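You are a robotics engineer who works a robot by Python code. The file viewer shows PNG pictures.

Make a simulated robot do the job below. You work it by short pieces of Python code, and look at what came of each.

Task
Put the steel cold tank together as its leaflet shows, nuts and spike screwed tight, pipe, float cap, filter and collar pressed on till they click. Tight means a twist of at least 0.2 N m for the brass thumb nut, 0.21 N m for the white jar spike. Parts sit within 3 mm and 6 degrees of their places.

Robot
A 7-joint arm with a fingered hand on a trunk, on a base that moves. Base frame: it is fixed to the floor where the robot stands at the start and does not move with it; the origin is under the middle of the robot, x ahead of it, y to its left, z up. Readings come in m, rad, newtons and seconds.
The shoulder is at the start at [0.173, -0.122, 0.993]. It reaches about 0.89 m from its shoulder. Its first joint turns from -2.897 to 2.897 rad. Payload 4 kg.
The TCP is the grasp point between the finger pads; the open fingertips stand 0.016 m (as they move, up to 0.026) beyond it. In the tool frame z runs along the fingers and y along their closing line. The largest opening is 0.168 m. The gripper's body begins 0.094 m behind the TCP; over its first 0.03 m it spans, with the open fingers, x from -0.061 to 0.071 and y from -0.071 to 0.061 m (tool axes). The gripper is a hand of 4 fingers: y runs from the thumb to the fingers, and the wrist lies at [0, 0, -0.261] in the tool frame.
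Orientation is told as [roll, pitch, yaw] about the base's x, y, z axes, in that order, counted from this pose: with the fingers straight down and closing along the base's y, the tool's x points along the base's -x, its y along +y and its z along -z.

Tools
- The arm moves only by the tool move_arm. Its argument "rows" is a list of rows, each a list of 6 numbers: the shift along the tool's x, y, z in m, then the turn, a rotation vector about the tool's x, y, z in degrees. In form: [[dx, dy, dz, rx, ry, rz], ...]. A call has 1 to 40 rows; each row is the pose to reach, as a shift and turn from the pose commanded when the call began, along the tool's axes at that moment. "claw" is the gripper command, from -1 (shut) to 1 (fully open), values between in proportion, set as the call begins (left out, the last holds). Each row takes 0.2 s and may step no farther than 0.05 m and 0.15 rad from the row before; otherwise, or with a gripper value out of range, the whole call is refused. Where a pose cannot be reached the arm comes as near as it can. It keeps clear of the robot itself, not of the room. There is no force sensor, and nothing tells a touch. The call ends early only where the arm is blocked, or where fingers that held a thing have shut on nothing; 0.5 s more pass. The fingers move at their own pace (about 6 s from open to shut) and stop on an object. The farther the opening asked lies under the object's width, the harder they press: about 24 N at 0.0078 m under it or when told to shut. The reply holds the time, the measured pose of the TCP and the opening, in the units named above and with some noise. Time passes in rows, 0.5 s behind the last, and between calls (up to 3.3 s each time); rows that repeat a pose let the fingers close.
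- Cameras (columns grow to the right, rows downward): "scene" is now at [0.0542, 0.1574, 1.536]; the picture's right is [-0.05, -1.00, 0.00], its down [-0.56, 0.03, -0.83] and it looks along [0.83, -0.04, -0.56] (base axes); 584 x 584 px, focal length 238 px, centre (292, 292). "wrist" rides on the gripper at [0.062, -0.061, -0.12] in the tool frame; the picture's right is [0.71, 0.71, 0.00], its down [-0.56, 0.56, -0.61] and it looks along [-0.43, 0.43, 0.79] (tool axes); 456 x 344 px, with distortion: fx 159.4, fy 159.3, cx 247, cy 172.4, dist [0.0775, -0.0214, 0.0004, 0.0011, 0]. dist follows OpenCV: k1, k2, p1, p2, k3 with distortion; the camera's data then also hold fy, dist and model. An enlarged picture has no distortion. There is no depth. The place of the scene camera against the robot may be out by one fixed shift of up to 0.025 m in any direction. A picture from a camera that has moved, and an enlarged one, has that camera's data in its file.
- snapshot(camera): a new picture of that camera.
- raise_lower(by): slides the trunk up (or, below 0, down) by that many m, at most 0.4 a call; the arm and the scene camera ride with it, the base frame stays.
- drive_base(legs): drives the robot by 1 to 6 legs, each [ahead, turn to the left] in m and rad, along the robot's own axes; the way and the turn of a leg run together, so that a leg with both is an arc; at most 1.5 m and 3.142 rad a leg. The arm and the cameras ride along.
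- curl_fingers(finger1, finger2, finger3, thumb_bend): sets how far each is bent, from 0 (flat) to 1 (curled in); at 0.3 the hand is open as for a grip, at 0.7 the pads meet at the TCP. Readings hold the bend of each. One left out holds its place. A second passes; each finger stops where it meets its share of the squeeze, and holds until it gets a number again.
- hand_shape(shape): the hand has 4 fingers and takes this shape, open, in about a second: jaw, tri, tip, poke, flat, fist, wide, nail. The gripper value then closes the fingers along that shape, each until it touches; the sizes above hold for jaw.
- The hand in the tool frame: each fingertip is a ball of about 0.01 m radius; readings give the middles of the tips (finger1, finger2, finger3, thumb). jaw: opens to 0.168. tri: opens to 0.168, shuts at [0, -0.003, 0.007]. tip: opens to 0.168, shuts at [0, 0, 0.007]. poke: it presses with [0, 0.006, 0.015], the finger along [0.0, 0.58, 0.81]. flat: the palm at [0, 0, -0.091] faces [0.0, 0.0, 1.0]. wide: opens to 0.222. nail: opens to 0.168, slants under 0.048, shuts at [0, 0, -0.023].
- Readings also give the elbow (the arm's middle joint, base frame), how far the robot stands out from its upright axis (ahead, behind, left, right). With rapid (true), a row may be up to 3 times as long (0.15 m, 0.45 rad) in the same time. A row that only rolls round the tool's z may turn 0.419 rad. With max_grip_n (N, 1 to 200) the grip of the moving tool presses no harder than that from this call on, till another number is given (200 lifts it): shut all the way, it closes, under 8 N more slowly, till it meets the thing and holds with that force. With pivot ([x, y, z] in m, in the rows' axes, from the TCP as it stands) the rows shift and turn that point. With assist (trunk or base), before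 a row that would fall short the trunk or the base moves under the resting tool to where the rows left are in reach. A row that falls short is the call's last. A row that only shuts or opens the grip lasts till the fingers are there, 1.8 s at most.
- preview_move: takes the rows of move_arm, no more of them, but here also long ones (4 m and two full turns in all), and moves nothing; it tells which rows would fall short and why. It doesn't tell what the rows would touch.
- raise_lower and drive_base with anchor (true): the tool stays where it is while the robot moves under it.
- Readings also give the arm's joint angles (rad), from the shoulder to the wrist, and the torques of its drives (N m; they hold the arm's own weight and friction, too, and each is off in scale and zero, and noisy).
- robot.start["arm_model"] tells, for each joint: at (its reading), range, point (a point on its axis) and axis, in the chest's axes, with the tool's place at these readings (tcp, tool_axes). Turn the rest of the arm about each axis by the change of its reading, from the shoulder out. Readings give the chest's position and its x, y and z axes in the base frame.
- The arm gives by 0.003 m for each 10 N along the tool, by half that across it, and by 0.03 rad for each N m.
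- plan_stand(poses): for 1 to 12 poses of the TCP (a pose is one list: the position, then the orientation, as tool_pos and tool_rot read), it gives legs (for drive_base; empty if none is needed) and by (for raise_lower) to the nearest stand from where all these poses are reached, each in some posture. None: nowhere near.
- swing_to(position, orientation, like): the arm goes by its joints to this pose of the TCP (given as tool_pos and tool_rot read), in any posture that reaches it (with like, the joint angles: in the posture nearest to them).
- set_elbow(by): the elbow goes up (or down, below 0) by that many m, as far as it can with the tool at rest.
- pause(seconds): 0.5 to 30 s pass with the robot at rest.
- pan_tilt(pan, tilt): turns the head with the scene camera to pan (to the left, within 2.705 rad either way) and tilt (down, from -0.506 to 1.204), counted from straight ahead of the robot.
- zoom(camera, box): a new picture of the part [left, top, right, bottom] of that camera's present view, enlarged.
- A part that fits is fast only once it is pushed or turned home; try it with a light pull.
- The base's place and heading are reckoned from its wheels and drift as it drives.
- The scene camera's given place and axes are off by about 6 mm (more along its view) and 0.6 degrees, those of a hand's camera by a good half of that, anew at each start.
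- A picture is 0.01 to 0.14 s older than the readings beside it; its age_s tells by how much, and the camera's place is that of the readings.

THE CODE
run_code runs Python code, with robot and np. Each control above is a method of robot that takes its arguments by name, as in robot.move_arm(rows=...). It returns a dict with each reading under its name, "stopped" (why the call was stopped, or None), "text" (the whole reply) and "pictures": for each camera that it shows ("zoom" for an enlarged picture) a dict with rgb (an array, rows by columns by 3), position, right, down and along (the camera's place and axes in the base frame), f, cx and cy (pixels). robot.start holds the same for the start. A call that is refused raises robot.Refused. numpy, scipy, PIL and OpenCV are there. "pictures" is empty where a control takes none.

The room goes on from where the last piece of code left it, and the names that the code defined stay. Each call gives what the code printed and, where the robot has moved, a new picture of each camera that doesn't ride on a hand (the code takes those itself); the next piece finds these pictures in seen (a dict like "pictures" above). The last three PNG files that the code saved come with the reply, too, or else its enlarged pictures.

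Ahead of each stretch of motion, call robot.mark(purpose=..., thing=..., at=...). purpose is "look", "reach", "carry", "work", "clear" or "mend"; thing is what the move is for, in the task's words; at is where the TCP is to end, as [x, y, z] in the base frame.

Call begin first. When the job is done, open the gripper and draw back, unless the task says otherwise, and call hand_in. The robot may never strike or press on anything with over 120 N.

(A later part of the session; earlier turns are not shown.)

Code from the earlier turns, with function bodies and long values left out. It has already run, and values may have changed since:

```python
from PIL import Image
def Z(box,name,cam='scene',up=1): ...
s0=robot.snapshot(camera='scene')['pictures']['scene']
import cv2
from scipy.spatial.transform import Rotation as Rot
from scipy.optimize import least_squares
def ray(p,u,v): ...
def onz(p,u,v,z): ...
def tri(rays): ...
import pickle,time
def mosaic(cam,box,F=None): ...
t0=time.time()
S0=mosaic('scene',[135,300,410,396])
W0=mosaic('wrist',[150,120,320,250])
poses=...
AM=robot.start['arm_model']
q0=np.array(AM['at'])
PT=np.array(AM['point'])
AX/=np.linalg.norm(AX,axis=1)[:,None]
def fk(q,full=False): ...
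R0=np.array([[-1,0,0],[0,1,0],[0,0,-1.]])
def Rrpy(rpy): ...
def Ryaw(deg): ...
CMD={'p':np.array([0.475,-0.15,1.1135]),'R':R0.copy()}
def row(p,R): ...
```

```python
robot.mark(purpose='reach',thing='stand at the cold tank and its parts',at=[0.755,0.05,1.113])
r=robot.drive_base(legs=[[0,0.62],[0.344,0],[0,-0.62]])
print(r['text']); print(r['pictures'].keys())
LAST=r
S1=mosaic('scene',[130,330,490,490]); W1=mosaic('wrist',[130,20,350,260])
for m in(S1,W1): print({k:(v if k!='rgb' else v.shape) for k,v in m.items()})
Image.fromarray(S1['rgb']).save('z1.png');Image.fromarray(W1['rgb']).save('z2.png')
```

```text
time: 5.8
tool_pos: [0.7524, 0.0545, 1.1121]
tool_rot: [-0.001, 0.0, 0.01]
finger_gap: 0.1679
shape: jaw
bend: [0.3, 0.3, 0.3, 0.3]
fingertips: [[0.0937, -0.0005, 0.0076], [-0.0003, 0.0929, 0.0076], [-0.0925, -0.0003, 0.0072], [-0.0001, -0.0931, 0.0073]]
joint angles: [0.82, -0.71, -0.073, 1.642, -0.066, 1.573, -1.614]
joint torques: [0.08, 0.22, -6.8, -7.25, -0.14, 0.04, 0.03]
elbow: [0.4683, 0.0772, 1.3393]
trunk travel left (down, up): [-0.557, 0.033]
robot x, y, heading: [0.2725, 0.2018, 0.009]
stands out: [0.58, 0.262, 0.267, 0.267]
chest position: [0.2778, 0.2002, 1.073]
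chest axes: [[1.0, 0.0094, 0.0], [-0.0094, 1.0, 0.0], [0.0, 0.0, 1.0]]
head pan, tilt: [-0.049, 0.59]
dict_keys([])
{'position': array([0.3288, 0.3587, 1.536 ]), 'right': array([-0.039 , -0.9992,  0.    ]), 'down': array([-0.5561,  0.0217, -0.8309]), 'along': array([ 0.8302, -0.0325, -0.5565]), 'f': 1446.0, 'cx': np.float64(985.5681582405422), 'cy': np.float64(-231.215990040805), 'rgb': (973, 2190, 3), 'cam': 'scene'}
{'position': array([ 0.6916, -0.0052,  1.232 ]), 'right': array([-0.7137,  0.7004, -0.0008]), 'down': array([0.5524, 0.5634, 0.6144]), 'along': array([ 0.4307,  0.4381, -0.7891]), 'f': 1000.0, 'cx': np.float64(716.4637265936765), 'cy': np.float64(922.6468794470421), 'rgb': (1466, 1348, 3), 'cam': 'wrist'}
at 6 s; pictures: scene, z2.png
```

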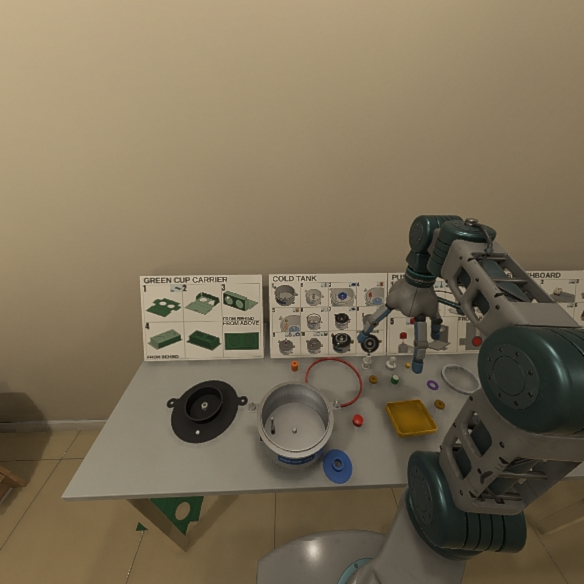

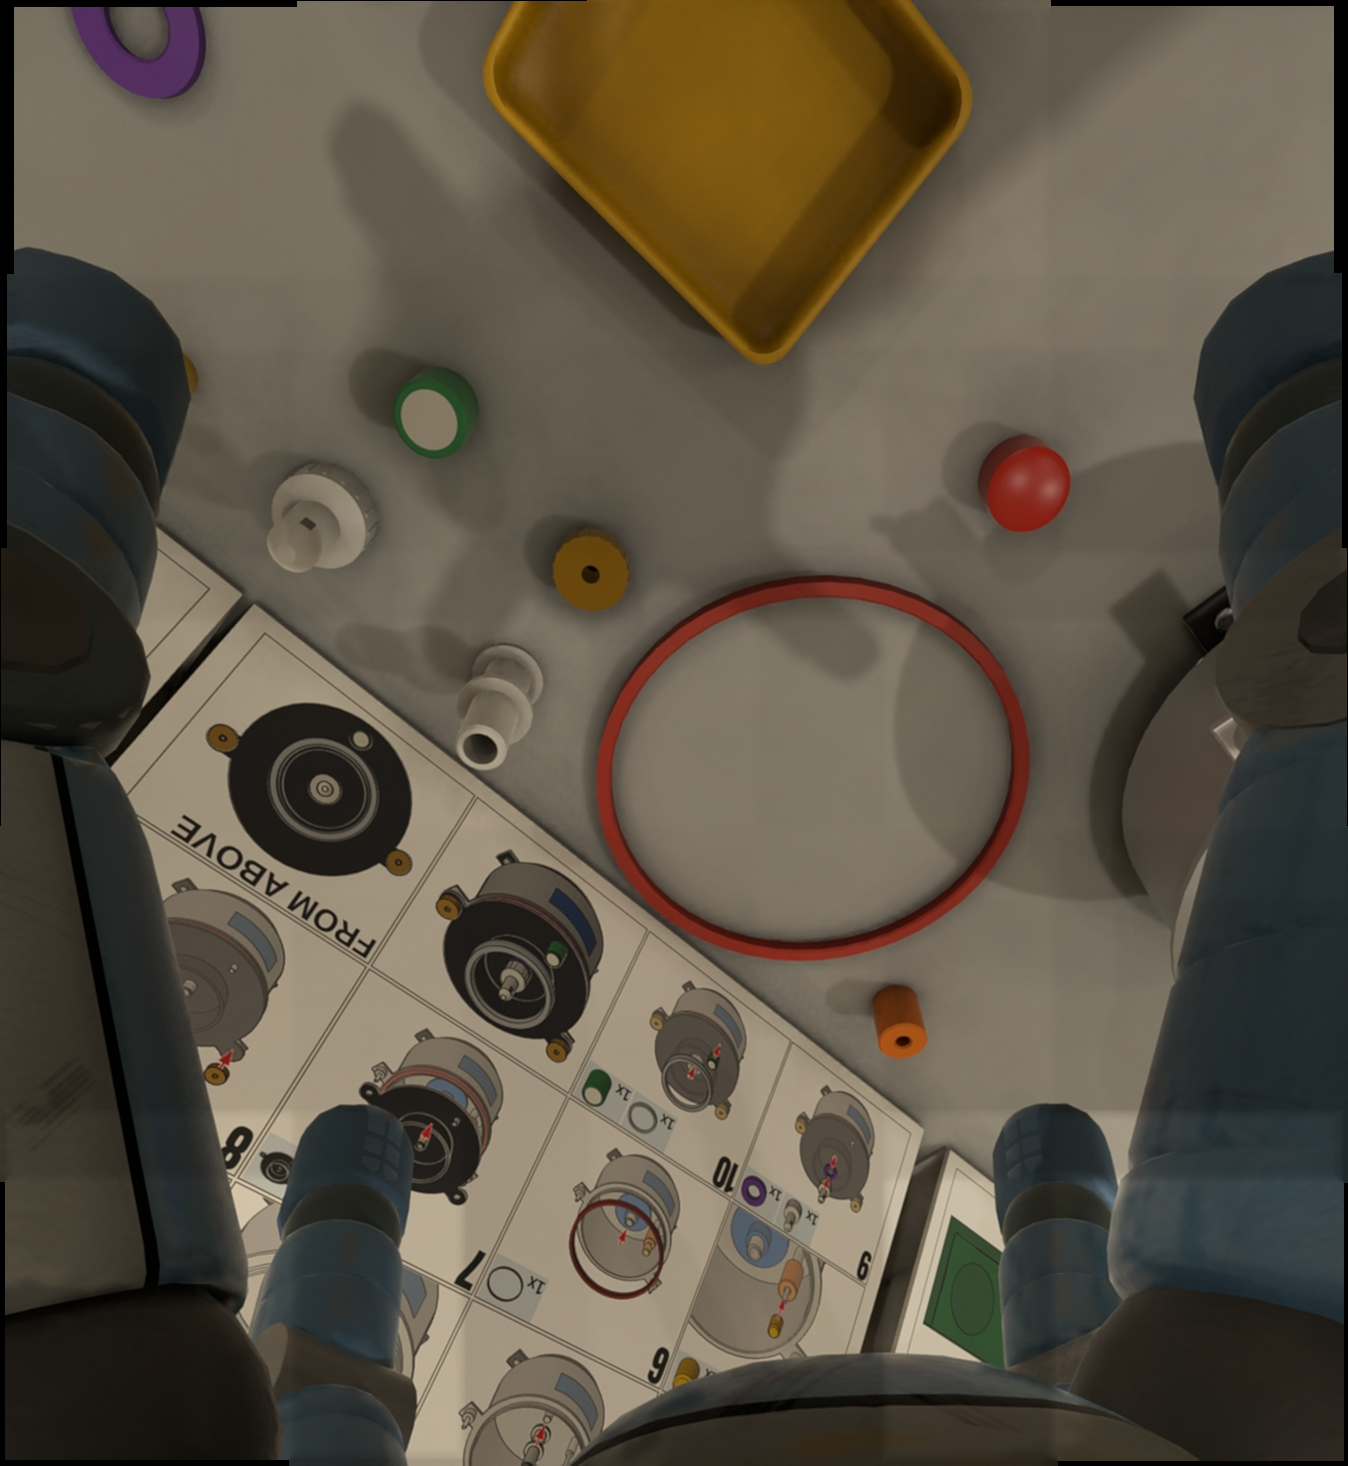

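```python
def crop(p,box,name,up=1,img=None):
    l,t,r_,b=[int(v) for v in box]
    im=Image.fromarray(p['rgb'] if img is None else img).crop((l,t,r_,b))
    if up!=1: im=im.resize((int(im.width*up),int(im.height*up)),Image.BICUBIC)
    im.save(name)
crop(S1,[200,100,1450,973],'z1.png')
crop(S1,[1300,100,2190,700],'z2.png',1.5)
crop(S1,[690,290,1300,850],'z3.png',2)
```

```text
at 6 s; pictures: z1.png, z2.png, z3.png
```

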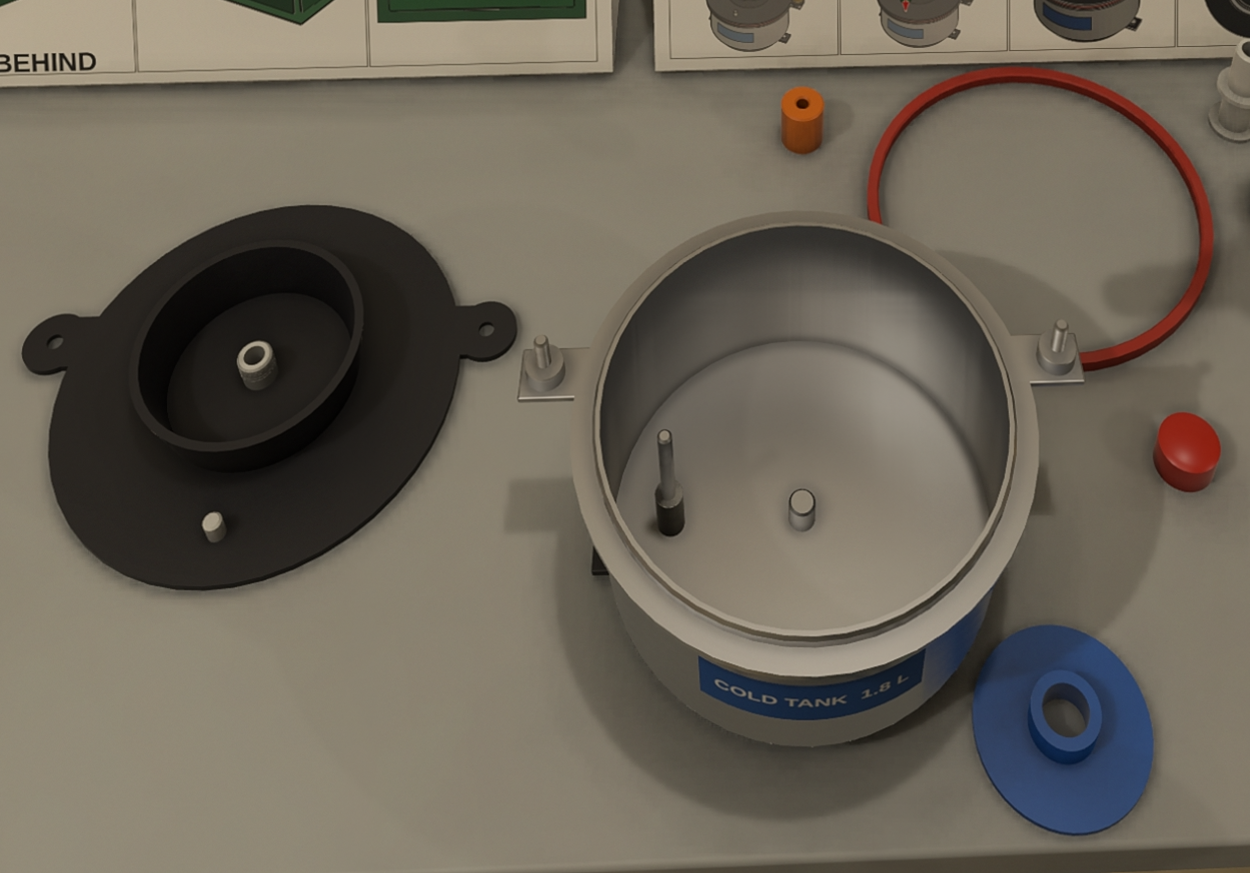

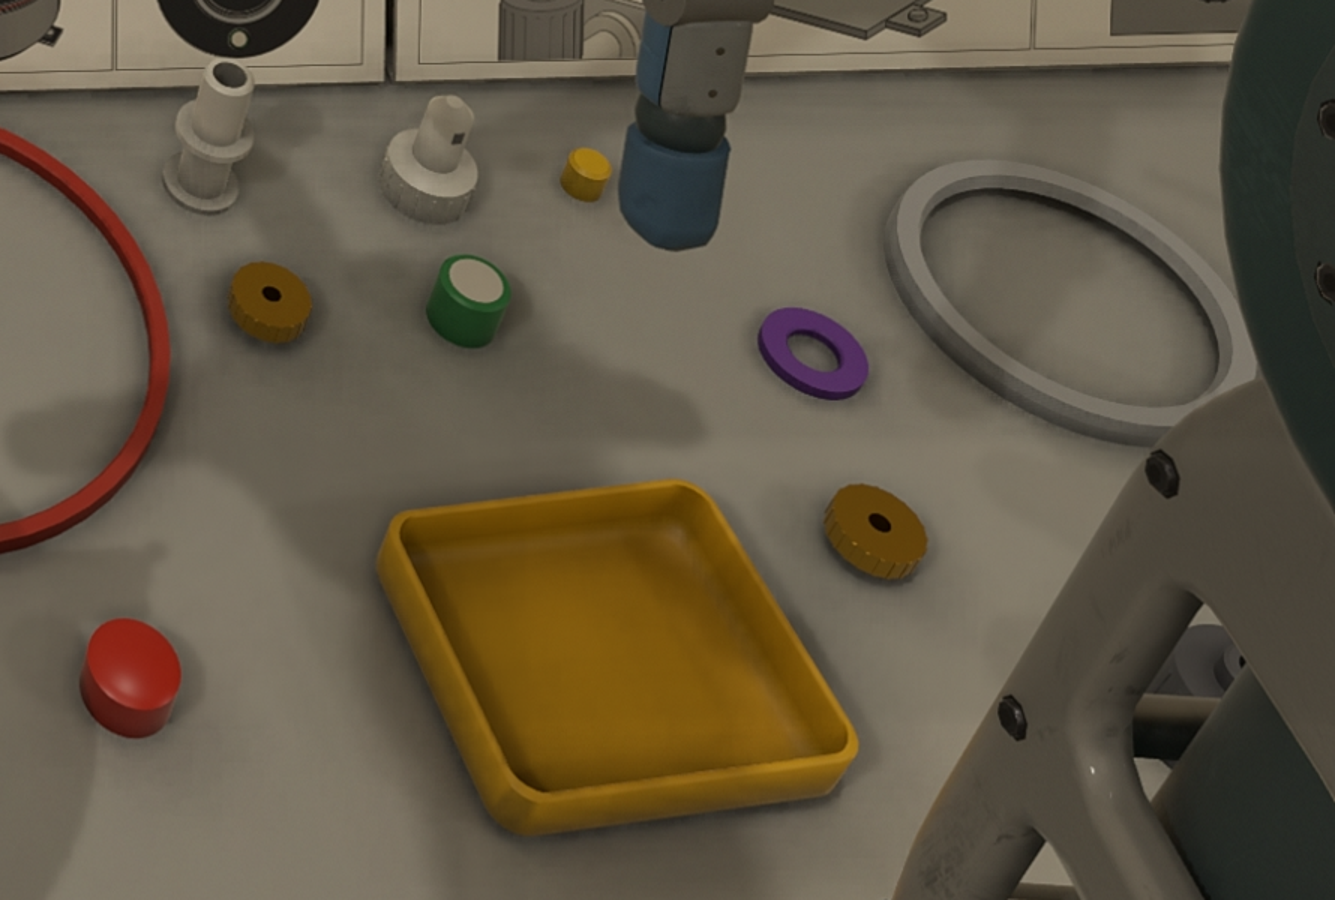

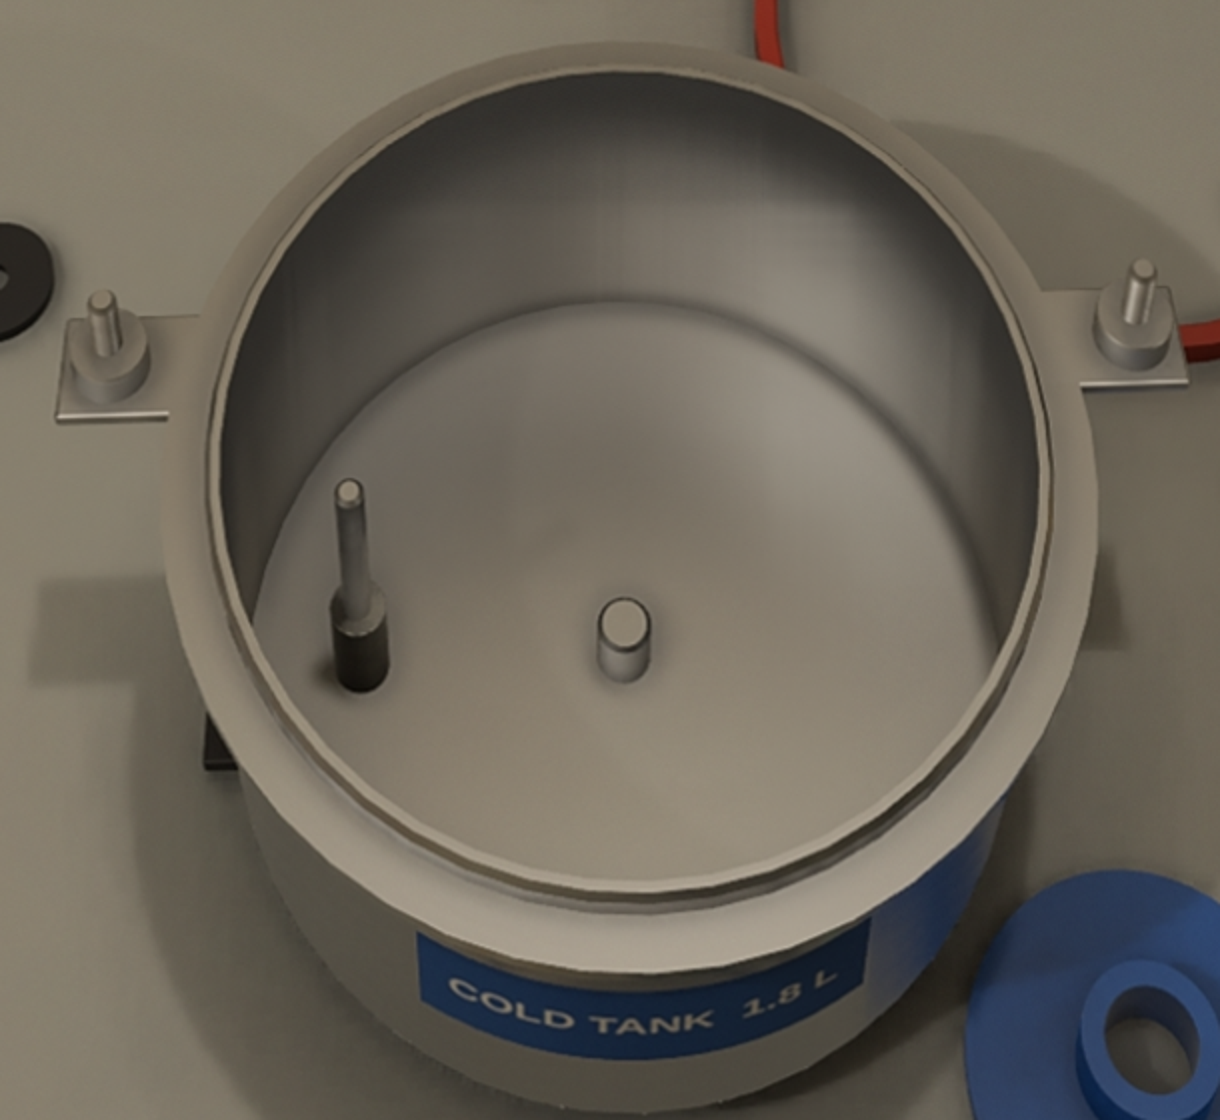

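```python
from scipy.ndimage import map_coordinates,gaussian_filter
def camR(p):
    M=np.array([p['right'],p['down'],p['along']],float).T
    U,_,Vt=np.linalg.svd(M);return U@Vt
CAL={'scene':np.zeros(6),'wrist':np.zeros(6),'odo':np.zeros(3)}
def pose(p,cal=None):
    cal=cal or CAL
    if '_R' not in p: p['_R']=camR(p)
    R=p['_R'];c=cal[p['cam']]
    o=np.array(p['position'],float)+R@c[:3];R=R@Rot.from_rotvec(c[3:]).as_matrix()
    if p.get('stand0'):
        Rz=Rot.from_rotvec([0,0,cal['odo'][2]]).as_matrix();o=Rz@o+[cal['odo'][0],cal['odo'][1],0];R=Rz@R
    return o,R
def proj(p,X,cal=None):
    o,R=pose(p,cal);Y=(np.asarray(X,float)-o)@R
    return np.stack([p['cx']+p['f']*Y[...,0]/Y[...,2],p['cy']+p['f']*Y[...,1]/Y[...,2]],-1)
def ray(p,u,v,cal=None):
    o,R=pose(p,cal);d=R@np.array([(u-p['cx'])/p['f'],(v-p['cy'])/p['f'],1]);return o,d/np.linalg.norm(d)
def samp(p,uv):
    if '_g' not in p: p['_g']=cv2.GaussianBlur(p['rgb'].astype(np.float32),(0,0),0.7)
    return np.stack([map_coordinates(p['_g'][...,c],[uv[...,1]-.5,uv[...,0]-.5],order=1,mode='nearest') for c in range(3)],-1)
def blob(p,u,v,rmin,rmax):
    c=np.array([u,v],float)
    for it in range(3):
        a=np.linspace(0,2*np.pi,48,endpoint=False);rs=np.arange(rmin,rmax,0.25)
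        D=np.stack([np.cos(a),np.sin(a)],-1)
        I=samp(p,c+D[:,None,:]*rs[None,:,None]);g=np.linalg.norm(np.gradient(gaussian_filter(I,(0,2,0)),axis=1),axis=-1)
        pts=c+D*rs[g.argmax(1)][:,None]
        e=cv2.fitEllipse(pts.astype(np.float32));c=np.array(e[0])
    return c
def sheet(items,name,half=24,up=5,cols=6):
    ims=[]
    for lab,p,uv in items:
        u,v=int(round(uv[0])),int(round(uv[1]))
        im=np.array(Image.fromarray(p['rgb']).crop((u-half,v-half,u+half,v+half)).resize((2*half*up,)*2,Image.BICUBIC))
        im=(255*(im/255.)**0.75).astype(np.uint8)
        x,y=int((uv[0]-u+half)*up),int((uv[1]-v+half)*up)
        cv2.drawMarker(im,(x,y),(0,255,255),cv2.MARKER_CROSS,12,1);cv2.putText(im,lab,(2,14),0,0.5,(255,255,0),1)
        ims.append(im)
    while len(ims)%cols: ims.append(ims[0]*0)
    Image.fromarray(np.vstack([np.hstack(ims[i:i+cols]) for i in range(0,len(ims),cols)])).save(name)
S0['stand0']=W0['stand0']=True
V={'S0':S0,'S1':S1,'W0':W0,'W1':W1}
raw={'S0':dict(nutA=(1021,143,2,7),nutB=(1298,232,2,7),filt=(1125,134,6,16),pipe=(1009,36,3,10),flo=(658,82,2,8),studL=(384.5,172.5),studR=(767,163),rod=(477,244),stub=(594,311),lidc=(205,238,3,10),holeL=(54.5,237),holeR=(389,229),vent=(158,333),baf=(762,430),cap=(1208,90),wash=(1299,168),grey=(1444,274,3,10)),
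'S1':dict(flo=(1002,203,3,9),studL=(741.3,440),studR=(1261.5,424.5),rod=(864.5,536,3,7.5),stub=(1002,602,7,13),lidc=(455,456,6,14),holeL=(255,442),holeR=(687,430),vent=(412,621),baf=(1265,810),pipe=(1453,150,5,13),nutA=(1481,296,3,9),filt=(1617,287,10,23),cap=(1692.5,209),wash=(1843,333.5),nutB=(1886,448,3,11)),
'W0':dict(nutB=(269,324,3,10),nutA=(429,580,2,8),filt=(327,531,8,20),pipe=(359,700,3,12),wash=(161,368),cap=(164,505),grey=(192,169,5,15)),
'W1':dict(filt=(429,419,20,36),nutA=(591,574,6,13),pipe=(480,748,10,20),flo=(903,1041,4,11))}
OBS={}
for vn,d in raw.items():
    for k,t in d.items(): OBS[(vn,k)]=blob(V[vn],*t) if len(t)==4 else np.array(t,float)
its=[(f'{vn} {k}',V[vn],uv) for (vn,k),uv in OBS.items()]
sheet(its[:24],'z1.png',half=26,up=4);sheet(its[24:],'z2.png',half=36,up=3)
```

```text
at 6 s; pictures: z1.png, z2.png
```

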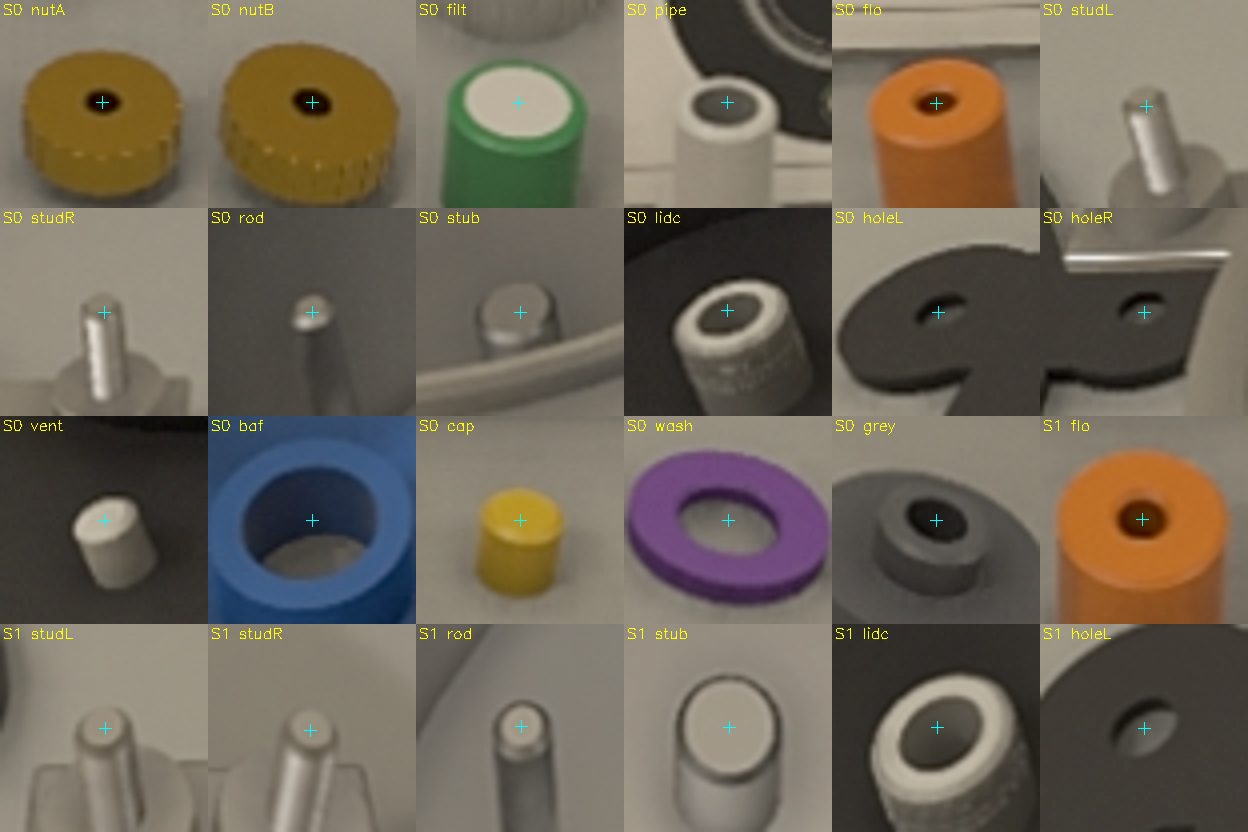

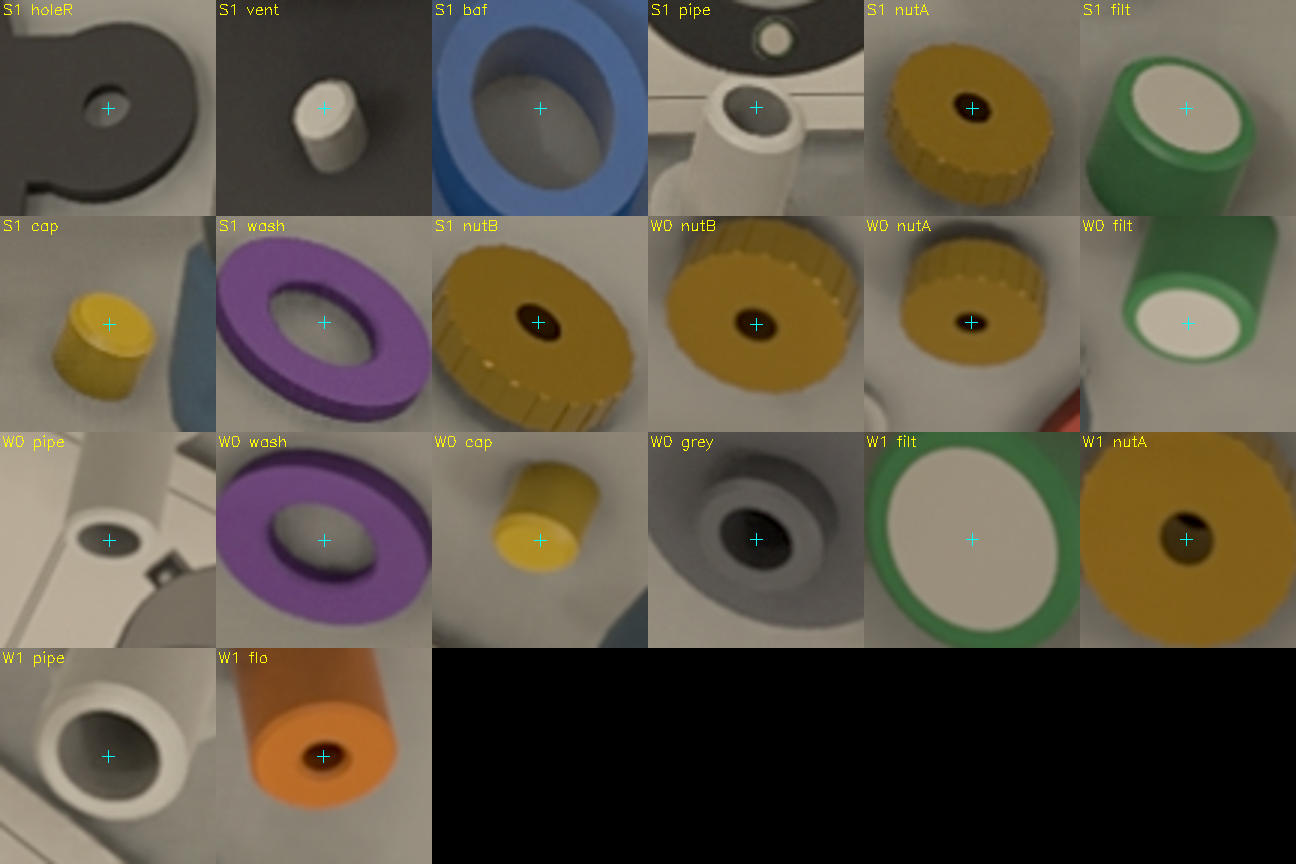

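```python
for k,v in {('S0','studL'):(384,171.5),('S0','studR'):(766.5,162),('S0','rod'):(477,243.3),('S0','stub'):(593.3,310),('S0','holeR'):(388.6,228),('S0','holeL'):(54.5,236.3),('S0','baf'):(761.5,430.3),('S1','baf'):(1265.7,810),('S1','holeR'):(686.5,429.3),('S1','studL'):(741,439),('S1','studR'):(1261.6,423.6),('S1','cap'):(1693.3,208.5),('W0','cap'):(163,506.5),('S0','cap'):(1208.3,89)}.items(): OBS[k]=np.array(v)
PTS={}
SAMEZ=[('nutA','nutB'),('studL','studR'),('holeL','holeR')]
def BA(verbose=True):
    names=sorted({k for _,k in OBS if sum(1 for _,kk in OBS if kk==k)>1})
    X0=[tri([ray(V[vn],*uv) for (vn,kk),uv in OBS.items() if kk==k])[0] for k in names]
    wv=[vn for vn in V if V[vn]['cam']=='wrist']
    x0=np.r_[CAL['scene'],CAL['wrist'],CAL['odo'],np.ravel(X0)]
    byv={vn:[(k,uv) for (v_,k),uv in OBS.items() if v_==vn and k in names] for vn in V}
    byv={k:v for k,v in byv.items() if v}
    def f(x):
        cal={'scene':x[:6],'wrist':x[6:12],'odo':x[12:15]};P=dict(zip(names,x[15:].reshape(-1,3)));res=[]
        for vn,l in byv.items():
            res.append(((proj(V[vn],np.array([P[k] for k,_ in l]),cal)-np.array([uv for _,uv in l]))/(0.4 if V[vn]['cam']=='scene' else 0.6)).ravel())
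        res+= [x[:3]/0.015,x[3:6]/0.008,x[6:9]/0.0025,x[9:12]/0.005,x[12:14]/0.01,x[14:15]/0.02]
        res.append(np.array([(P[a][2]-P[b][2])/0.0001 for a,b in SAMEZ]))
        res.append([(np.linalg.norm(P['studL']-P['studR'])-np.linalg.norm(P['holeL']-P['holeR']))/0.0002])
        return np.concatenate(res)
    s=least_squares(f,x0,x_scale=0.001,loss='soft_l1',f_scale=2)
    sd=np.sqrt(np.diag(np.linalg.inv(s.jac.T@s.jac)))
    CAL.update(scene=s.x[:6],wrist=s.x[6:12],odo=s.x[12:15]);PTS.update(dict(zip(names,s.x[15:].reshape(-1,3))))
    if verbose:
        print('cal',(s.x[:15]*1000).round(1),'\nsd ',(sd[:15]*1000).round(1))
        for i,k in enumerate(names):
            if not k.startswith('_'): print(k,PTS[k].round(4),(sd[15+3*i:18+3*i]*1000).round(1),{vn:round(float(np.linalg.norm(proj(V[vn],PTS[k])-uv)),1) for (vn,kk),uv in OBS.items() if kk==k})
np.set_printoptions(suppress=True,linewidth=160)
BA()
s1=seen['scene'];s1['cam']='scene';s0['cam']='scene';s0['stand0']=True
print('leaflet top',tri([ray(s0,224,244.3),ray(s1,269,274.5)]),'bottom',tri([ray(S0,554,69),ray(S1,855,171)]))
```

```text
cal [15.1 -2.9  1.5 -3.2  2.8 -3.5  0.3  0.1  0.2  2.4  1.2  1.5 -5.  -5.5  2.3] 
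sd  [7.3 3.5 9.8 2.2 3.7 3.  2.5 2.5 2.5 1.9 3.6 3.8 5.8 4.4 0.7]
baf [0.575  0.2177 0.864 ] [3.5 5.1 8.1] {'S0': 0.3, 'S1': 0.2}
cap [ 0.8655 -0.0903  0.8607] [4.6 3.4 8.2] {'S0': 0.3, 'S1': 0.2, 'W0': 0.2}
filt [ 0.8085 -0.0203  0.8697] [3.7 2.8 8. ] {'S0': 0.0, 'S1': 0.2, 'W0': 0.5, 'W1': 0.2}
flo [0.8704 0.3097 0.8766] [4.8 6.8 7.8] {'S0': 0.2, 'S1': 0.1, 'W1': 0.1}
grey [ 0.654  -0.191   0.8864] [2.8 4.8 7.7] {'S0': 0.4, 'W0': 0.6}
holeL [0.7566 0.6898 0.8521] [ 4.2 14.1  8.4] {'S0': 0.4, 'S1': 0.6}
holeR [0.7554 0.4746 0.8521] [3.7 9.9 8.4] {'S0': 0.1, 'S1': 0.3}
lidc [0.7366 0.5828 0.8686] [ 3.8 12.   8.1] {'S0': 0.2, 'S1': 0.1}
nutA [0.8116 0.0518 0.8614] [3.7 2.9 8.1] {'S0': 0.1, 'S1': 0.1, 'W0': 0.4, 'W1': 0.1}
nutB [ 0.7178 -0.1206  0.8614] [2.8 3.7 8.1] {'S0': 0.2, 'S1': 0.1, 'W0': 0.7}
pipe [0.8713 0.0576 0.9105] [4.6 3.  7.2] {'S0': 0.5, 'S1': 0.5, 'W0': 0.5, 'W1': 0.8}
rod [0.6517 0.3784 0.9389] [3.1 8.  6.7] {'S0': 0.1, 'S1': 0.1}
stub [0.651  0.3205 0.8819] [3.  6.9 7.8] {'S0': 0.4, 'S1': 0.3}
studL [0.6733 0.4281 0.9763] [3.2 8.9 6. ] {'S0': 0.7, 'S1': 0.3}
studR [0.6721 0.2129 0.9764] [2.8 5.  6. ] {'S0': 0.6, 'S1': 0.6}
vent [0.6622 0.5829 0.8622] [ 3.7 12.   8.2] {'S0': 0.0, 'S1': 0.0}
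wash [ 0.7883 -0.1402  0.8512] [3.5 4.  8.3] {'S0': 0.3, 'S1': 0.3, 'W0': 0.9}
leaflet top (array([1.07132477, 0.39416638, 1.11542097]), [np.float64(0.0005312728230787893), np.float64(0.0005312728230788862)]) bottom (array([0.91520489, 0.39531477, 0.85534077]), [np.float64(0.00015403042294789382), np.float64(0.0001540304229477813)])
at 6 s; pictures: none, as the robot has not moved
```

```python
CMD={'p':np.array([0.7525,0.0553,1.113]),'R':Rrpy([0,0,0.0095])}
LOG=[]
def claw_of(w): return float(np.clip(w/0.084-1,-1,1))
def yaw_of(R): return np.degrees(Rot.from_matrix(R@R0.T).as_euler('xyz'))
def send(ps,Rs,quiet=False,**kw):
    global LAST
    rows=[[float(v) for v in row(p,R)] for p,R in zip(ps,Rs)]
    r=robot.move_arm(rows=rows,**kw);LAST=r
    CMD['p']=np.array(ps[-1],float);CMD['R']=Rs[-1]
    LOG.append((CMD['p'].copy(),CMD['R'].copy(),{k:v for k,v in r.items() if k!='pictures'}))
    if r['stopped']: print('STOPPED',r['text'])
    elif not quiet: print('t',r['time'],'cmd',CMD['p'].round(4),'pos',r['tool_pos'],'rot',r['tool_rot'],'gap',r['finger_gap'],'q',r['joint angles'])
    return r
def path(pts,R1=None,step=0.04,rad=0.03,nmin=2,rspan=(0,1)):
    P=[CMD['p']]+[np.array(p,float) for p in pts]
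    D=[P[0]]
    for i in range(1,len(P)-1):
        a,b,c=P[i-1:i+2];la,lc=np.linalg.norm(a-b),np.linalg.norm(c-b)
        k=min(rad,la*(0.5 if i>1 else .7),lc*(0.5 if i<len(P)-2 else .7))
        A=b+(a-b)/la*k;C=b+(c-b)/lc*k
        D+=[(1-t)**2*A+2*t*(1-t)*b+t*t*C for t in np.linspace(0,1,9)]
    D=np.array(D+[P[-1]]);s=np.r_[0,np.cumsum(np.linalg.norm(np.diff(D,axis=0),axis=1))]
    R1=CMD['R'] if R1 is None else R1
    rv=Rot.from_matrix(CMD['R'].T@R1).as_rotvec()
    for n in range(nmin,41):
        t=np.arange(n)+.5;v=np.minimum(1,np.minimum(t,n-t)/2.5);u=np.cumsum(v)/v.sum()
        ur=np.clip((u-rspan[0])/(rspan[1]-rspan[0]),0,1)
        if np.diff(np.r_[0,u]).max()*s[-1]<=step and np.diff(np.r_[0,ur]).max()*np.linalg.norm(rv)<=0.145: break
    ps=np.stack([np.interp(u*s[-1],s,D[:,k]) for k in range(3)],1)
    Rs=[CMD['R']@Rot.from_rotvec(rv*x).as_matrix() for x in ur]
    return list(ps),Rs
def go(pts,yaw=None,w=None,step=0.04,rad=0.03,nmin=2,hold=0,R=None,rspan=(0,1),**kw):
    if np.ndim(pts[0])==0: pts=[pts]
    ps,Rs=path(pts,R if yaw is None else Ryaw(yaw),step,rad,nmin,rspan)
    ps+=[ps[-1]]*hold;Rs+=[Rs[-1]]*hold
    if w is not None: kw['claw']=claw_of(w)
    return send(ps,Rs,**kw)
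CAMLOG=[]
def wrist(name,box=[130,20,350,260]):
    m=mosaic('wrist',box);V[name]=m;m['read']={k:v for k,v in LAST.items() if k!='pictures'};m['cmd']=(CMD['p'].copy(),CMD['R'].copy())
    CAMLOG.append(m);return m
W0['read']=robot.start;W1['read']=LAST;CAMLOG+=[W0,W1]
robot.mark(purpose='reach',thing='pipe',at=[0.871,0.058,0.905])
r=go([0.865,0.058,1.0],yaw=45,w=0.06,nmin=12)
print(r['text'],r['pictures'].keys())
W2=wrist('W2',[110,0,390,260])
print(W2['rgb'].shape,W2['position'])
crop(W2,[0,0,W2['rgb'].shape[1],W2['rgb'].shape[0]],'z1.png',0.7)
```

```text
t 8.6 cmd [0.865 0.058 1.   ] pos [0.8647, 0.0592, 0.9997] rot [0.001, -0.001, 0.787] gap 0.0602 q [0.799, -0.73, 0.368, 1.484, -0.002, 1.292, -2.416]
time: 8.6
tool_pos: [0.8647, 0.0592, 0.9997]
tool_rot: [0.001, -0.001, 0.787]
finger_gap: 0.0602
shape: jaw
bend: [0.56, 0.56, 0.56, 0.55]
fingertips: [[0.0388, -0.0003, 0.0075], [-0.0007, 0.0387, 0.0067], [-0.0395, 0.0, 0.0067], [-0.0001, -0.0395, 0.0068]]
joint angles: [0.799, -0.73, 0.368, 1.484, -0.002, 1.292, -2.416]
joint torques: [0.03, 0.05, -12.35, -6.75, -0.05, -0.16, 0.04]
elbow: [0.5824, 0.0788, 1.3076]
joints allow a turn about the tool's z of: [5.76, -0.524]
trunk travel left (down, up): [-0.557, 0.033]
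robot x, y, heading: [0.2725, 0.2018, 0.011]
stands out: [0.655, 0.262, 0.267, 0.267]
chest position: [0.2778, 0.2001, 1.073]
chest axes: [[0.9999, 0.0102, 0.0], [-0.0102, 0.9999, 0.0], [0.0, 0.0, 1.0]]
head pan, tilt: [-0.049, 0.59] dict_keys([])
(1577, 1698, 3) [ 0.8664 -0.027   1.1189]
at 9 s; pictures: scene, z1.png
```

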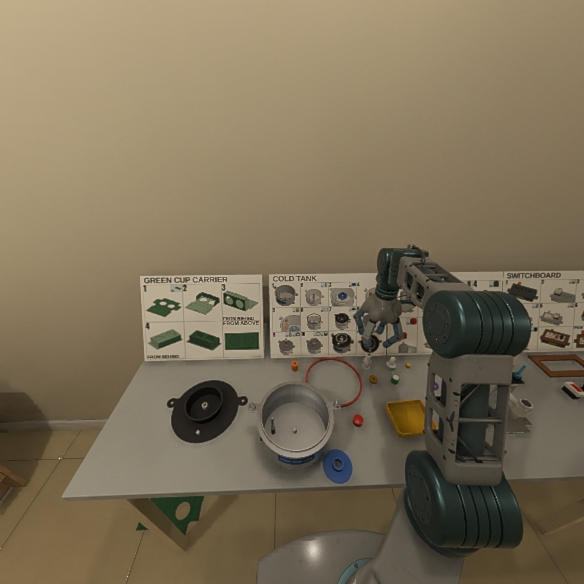

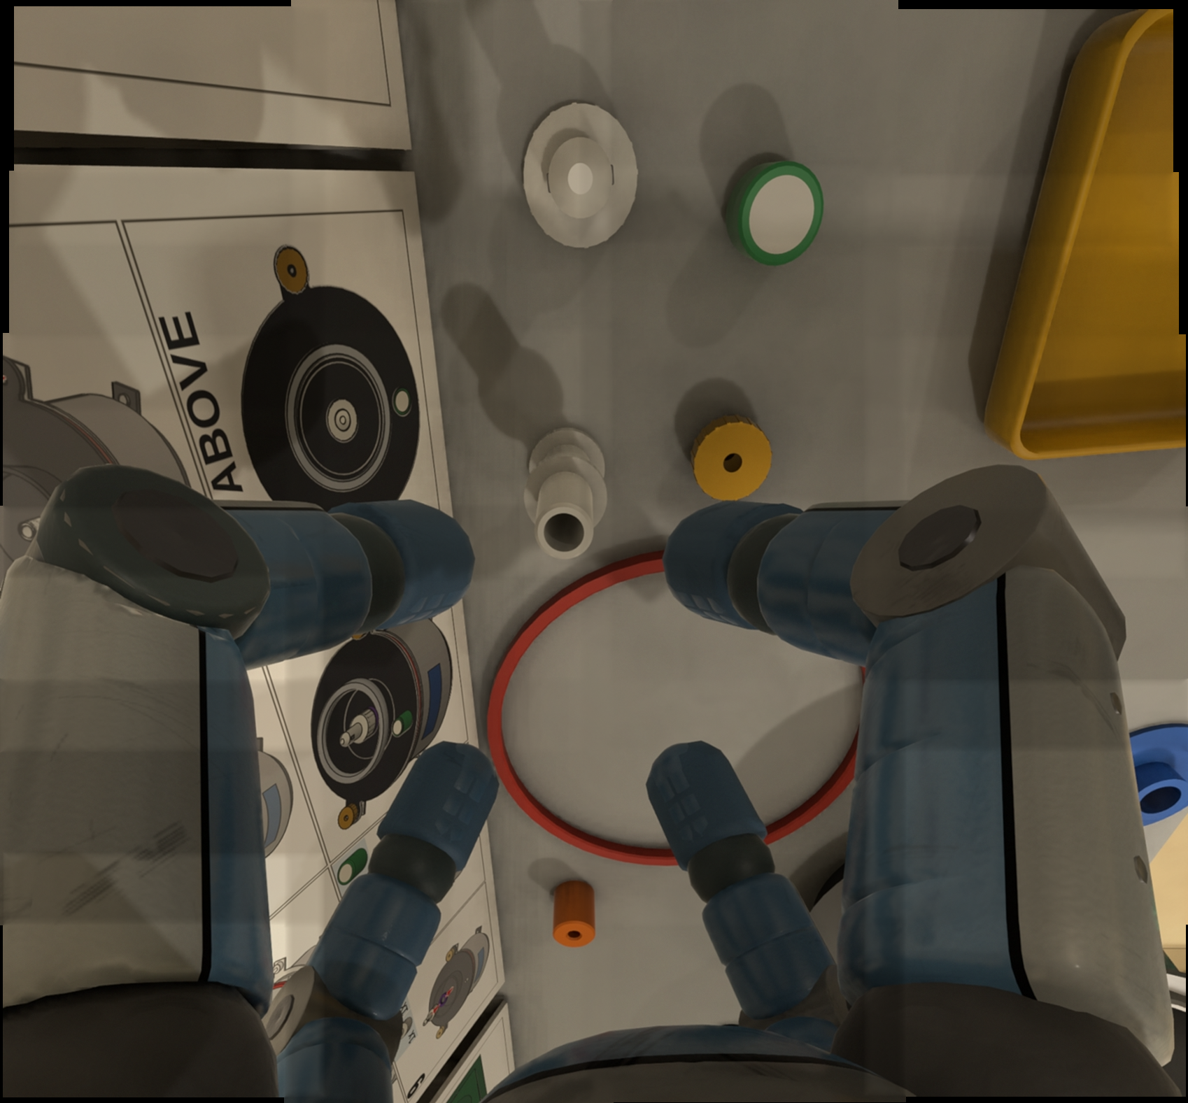

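```python
def addobs(vn,d,sc=1):
    for k,t in d.items(): OBS[(vn,k)]=blob(V[vn],t[0]/sc,t[1]/sc,*t[2:]) if len(t)==4 else np.array(t,float)/sc
addobs('W2',dict(filt=(782,214,35,62),nutA=(733,463,9,19),pipe=(565,528,20,34),flo=(574,934,3,12),spike=(580,178,12,27)),0.7)
S2=mosaic('scene',[250,320,440,450]);V['S2']=S2
print(S2['position'],S2['right'],S2['along'])
for k,(a,b) in dict(flo=(3,9),pipe=(5,13),nutA=(3,9),filt=(10,23),stub=(7,13),rod=(3,7.5)).items():
    uv=proj(S2,PTS[k]);c=blob(S2,*uv,a,b);print(k,(c-uv).round(2))
BA()
sheet([(f'{vn} {k}',V[vn],uv) for (vn,k),uv in OBS.items() if vn=='W2'],'z1.png',half=60,up=2,cols=5)
crop(S2,[0,0,1150,790],'z2.png')
```

```text
[0.3288 0.3587 1.536 ] [-0.0383 -0.9993  0.    ] [ 0.8302 -0.0318 -0.5565]
flo [ 0.05 -0.03]
pipe [-0.36 -0.88]
nutA [ 0.02 -0.03]
filt [-0.2  -0.03]
stub [-0.28  0.02]
rod [-0.08 -0.05]
cal [16.7 -3.4  8.3 -3.7  2.3 -3.5  2.1  2.3  1.6  1.3  2.   1.1 -0.8 -2.7  2.4] 
sd  [2.2 3.  2.9 1.8 3.5 2.7 1.2 1.9 2.2 1.4 3.  3.6 1.4 1.5 0.7]
baf [0.5771 0.2179 0.8701] [1.1 1.1 3. ] {'S0': 0.4, 'S1': 0.3}
cap [ 0.8635 -0.0855  0.8668] [1.2 1.1 3. ] {'S0': 0.3, 'S1': 0.2, 'W0': 0.2}
filt [ 0.8073 -0.0166  0.8756] [0.9 0.8 3. ] {'S0': 0.1, 'S1': 0.2, 'W0': 0.5, 'W1': 0.1, 'W2': 0.2}
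flo [0.8683 0.3087 0.8823] [0.7 0.8 2.9] {'S0': 0.2, 'S1': 0.1, 'W1': 0.2, 'W2': 0.1}
grey [ 0.6551 -0.1849  0.8922] [1.8 1.6 3. ] {'S0': 0.4, 'W0': 0.5}
holeL [0.756  0.6833 0.8584] [2.2 2.4 3.2] {'S0': 0.4, 'S1': 0.5}
holeR [0.7548 0.4713 0.8584] [1.5 1.4 3.2] {'S0': 0.1, 'S1': 0.3}
lidc [0.7362 0.5779 0.8746] [1.9 1.9 3.3] {'S0': 0.2, 'S1': 0.1}
nutA [0.8103 0.0545 0.8675] [0.6 0.6 3. ] {'S0': 0.2, 'S1': 0.2, 'W0': 0.4, 'W1': 0.3, 'W2': 0.4}
nutB [ 0.7179 -0.1154  0.8675] [1.4 1.3 3. ] {'S0': 0.2, 'S1': 0.2, 'W0': 0.6}
pipe [0.8692 0.0602 0.9158] [0.7 0.6 2.9] {'S0': 0.5, 'S1': 0.6, 'W0': 0.4, 'W1': 1.0, 'W2': 0.1}
rod [0.6527 0.3763 0.944 ] [1.2 1.2 3. ] {'S0': 0.1, 'S1': 0.1}
stub [0.652  0.3193 0.8877] [1.1 1.  3.1] {'S0': 0.4, 'S1': 0.3}
studL [0.674  0.4254 0.9808] [1.4 1.3 2.9] {'S0': 0.7, 'S1': 0.3}
studR [0.6729 0.2132 0.9808] [0.9 0.7 2.9] {'S0': 0.6, 'S1': 0.5}
vent [0.6629 0.5779 0.8683] [1.9 2.  3.2] {'S0': 0.0, 'S1': 0.0}
wash [ 0.7874 -0.1347  0.8575] [1.4 1.3 3.1] {'S0': 0.3, 'S1': 0.3, 'W0': 0.9}
at 9 s; pictures: z1.png, z2.png
```

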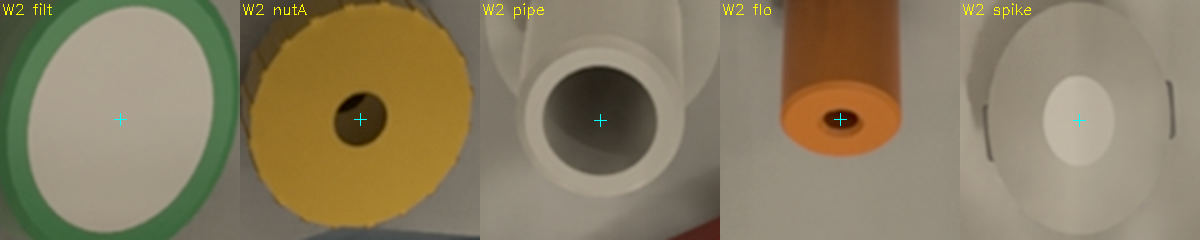

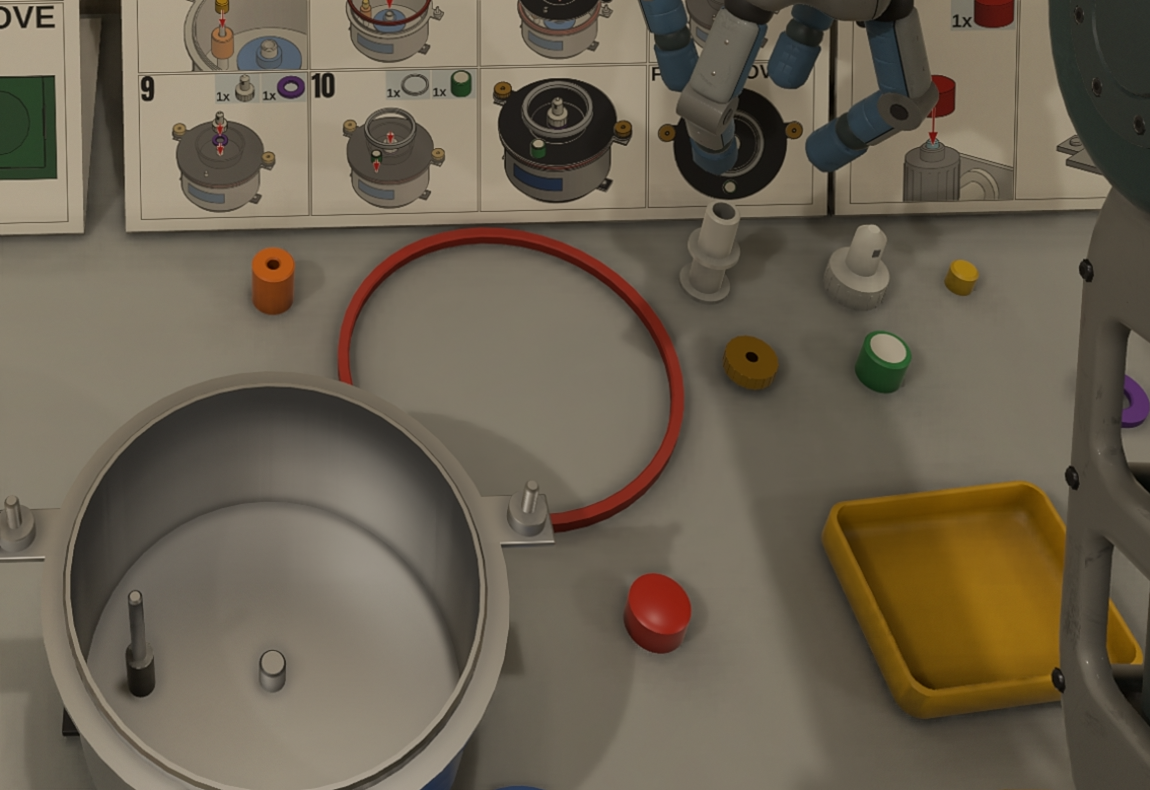

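```python
def circ(c,r,n=120,R=None,a0=0,a1=360):
    a=np.radians(np.linspace(a0,a1,n));L=np.stack([r*np.cos(a),r*np.sin(a),0*a],1)
    return np.asarray(c)+(L if R is None else L@R.T)
def ball(p,c,r):
    o,_=pose(p);d=c-o;L=np.linalg.norm(d);d/=L;a=np.cross(d,[0.3,0.2,1]);a/=np.linalg.norm(a);b=np.cross(d,a)
    return circ(c-d*r*r/L,r*np.sqrt(1-r*r/L/L),60,np.array([a,b,d]).T)
def over(p,curves,name=None,size=900,pad=30,box=None,gamma=0.8,dots=True):
    uv=[proj(p,np.atleast_2d(c)) for c in curves]
    if box is None:
        A=np.vstack(uv);box=[A[:,0].min()-pad,A[:,1].min()-pad,A[:,0].max()+pad,A[:,1].max()+pad]
    l,t,r_,b=[int(v) for v in box];up=size/max(r_-l,b-t)
    im=np.array(Image.fromarray(p['rgb']).crop((l,t,r_,b)).resize((int(round((r_-l)*up)),int(round((b-t)*up))),Image.BICUBIC))
    im=(255*(im/255.)**gamma).astype(np.uint8)
    cols=[(0,255,255),(255,0,255),(0,255,0),(255,255,0),(255,60,60),(80,160,255)]
    for i,q in enumerate(uv):
        Q=(((q-[l,t])*up-.5)*16).astype(np.int32)
        if len(Q)==1: cv2.drawMarker(im,tuple(int(v) for v in Q[0]//16),cols[i%6],cv2.MARKER_CROSS,12,1)
        else:
            for s in Q[::2]: cv2.circle(im,tuple(int(v) for v in s),14,cols[i%6],-1,cv2.LINE_AA,4)
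    if name: Image.fromarray(im).save(name)
    return im
def hcat(ims,name):
    H=max(i.shape[0] for i in ims);Image.fromarray(np.hstack([np.pad(i,((0,H-i.shape[0]),(0,4),(0,0))) for i in ims])).save(name)
def mount():
    global MT,MR
    ts=[];Rs=[]
    for m in CAMLOG:
        Rt=Rrpy(m['read']['tool_rot']);Rs.append(Rt.T@camR(m))
    MR=Rot.from_matrix(Rs).mean().as_matrix()
    for m in CAMLOG:
        Rt=camR(m)@MR.T;ts.append(Rt.T@(m['position']-m['read']['tool_pos']))
    MT=np.mean(ts,0);return MT,np.std(ts,0)
def toolpose(m):
    Rt=camR(m)@MR.T;return np.array(m['position'])-Rt@MT,Rt
print(mount(),MR.round(4))
def tips(m,read=None,tp=None):
    p,R=tp or toolpose(m);return [p+R@np.array(t) for t in (read or m['read'])['fingertips']]
over(W2,[ball(W2,t,0.01) for t in tips(W2)],'z1.png',1100,pad=80)
over(W1,[ball(W1,t,0.01) for t in tips(W1)],'z2.png',1200,pad=30)
hcat([over(S2,[ball(S2,t,0.01) for t in tips(W2)],None,700),over(S1,[ball(S1,tips(W1)[0],0.01)],None,400)],'z3.png')
```

```text
(array([ 0.06079462, -0.06090832, -0.11948116]), array([0.00063501, 0.00120158, 0.00029282])) [[ 0.7063 -0.5589 -0.4344]
 [ 0.7079  0.5567  0.4348]
 [-0.0012 -0.6146  0.7889]]
at 9 s; pictures: z1.png, z2.png, z3.png
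```

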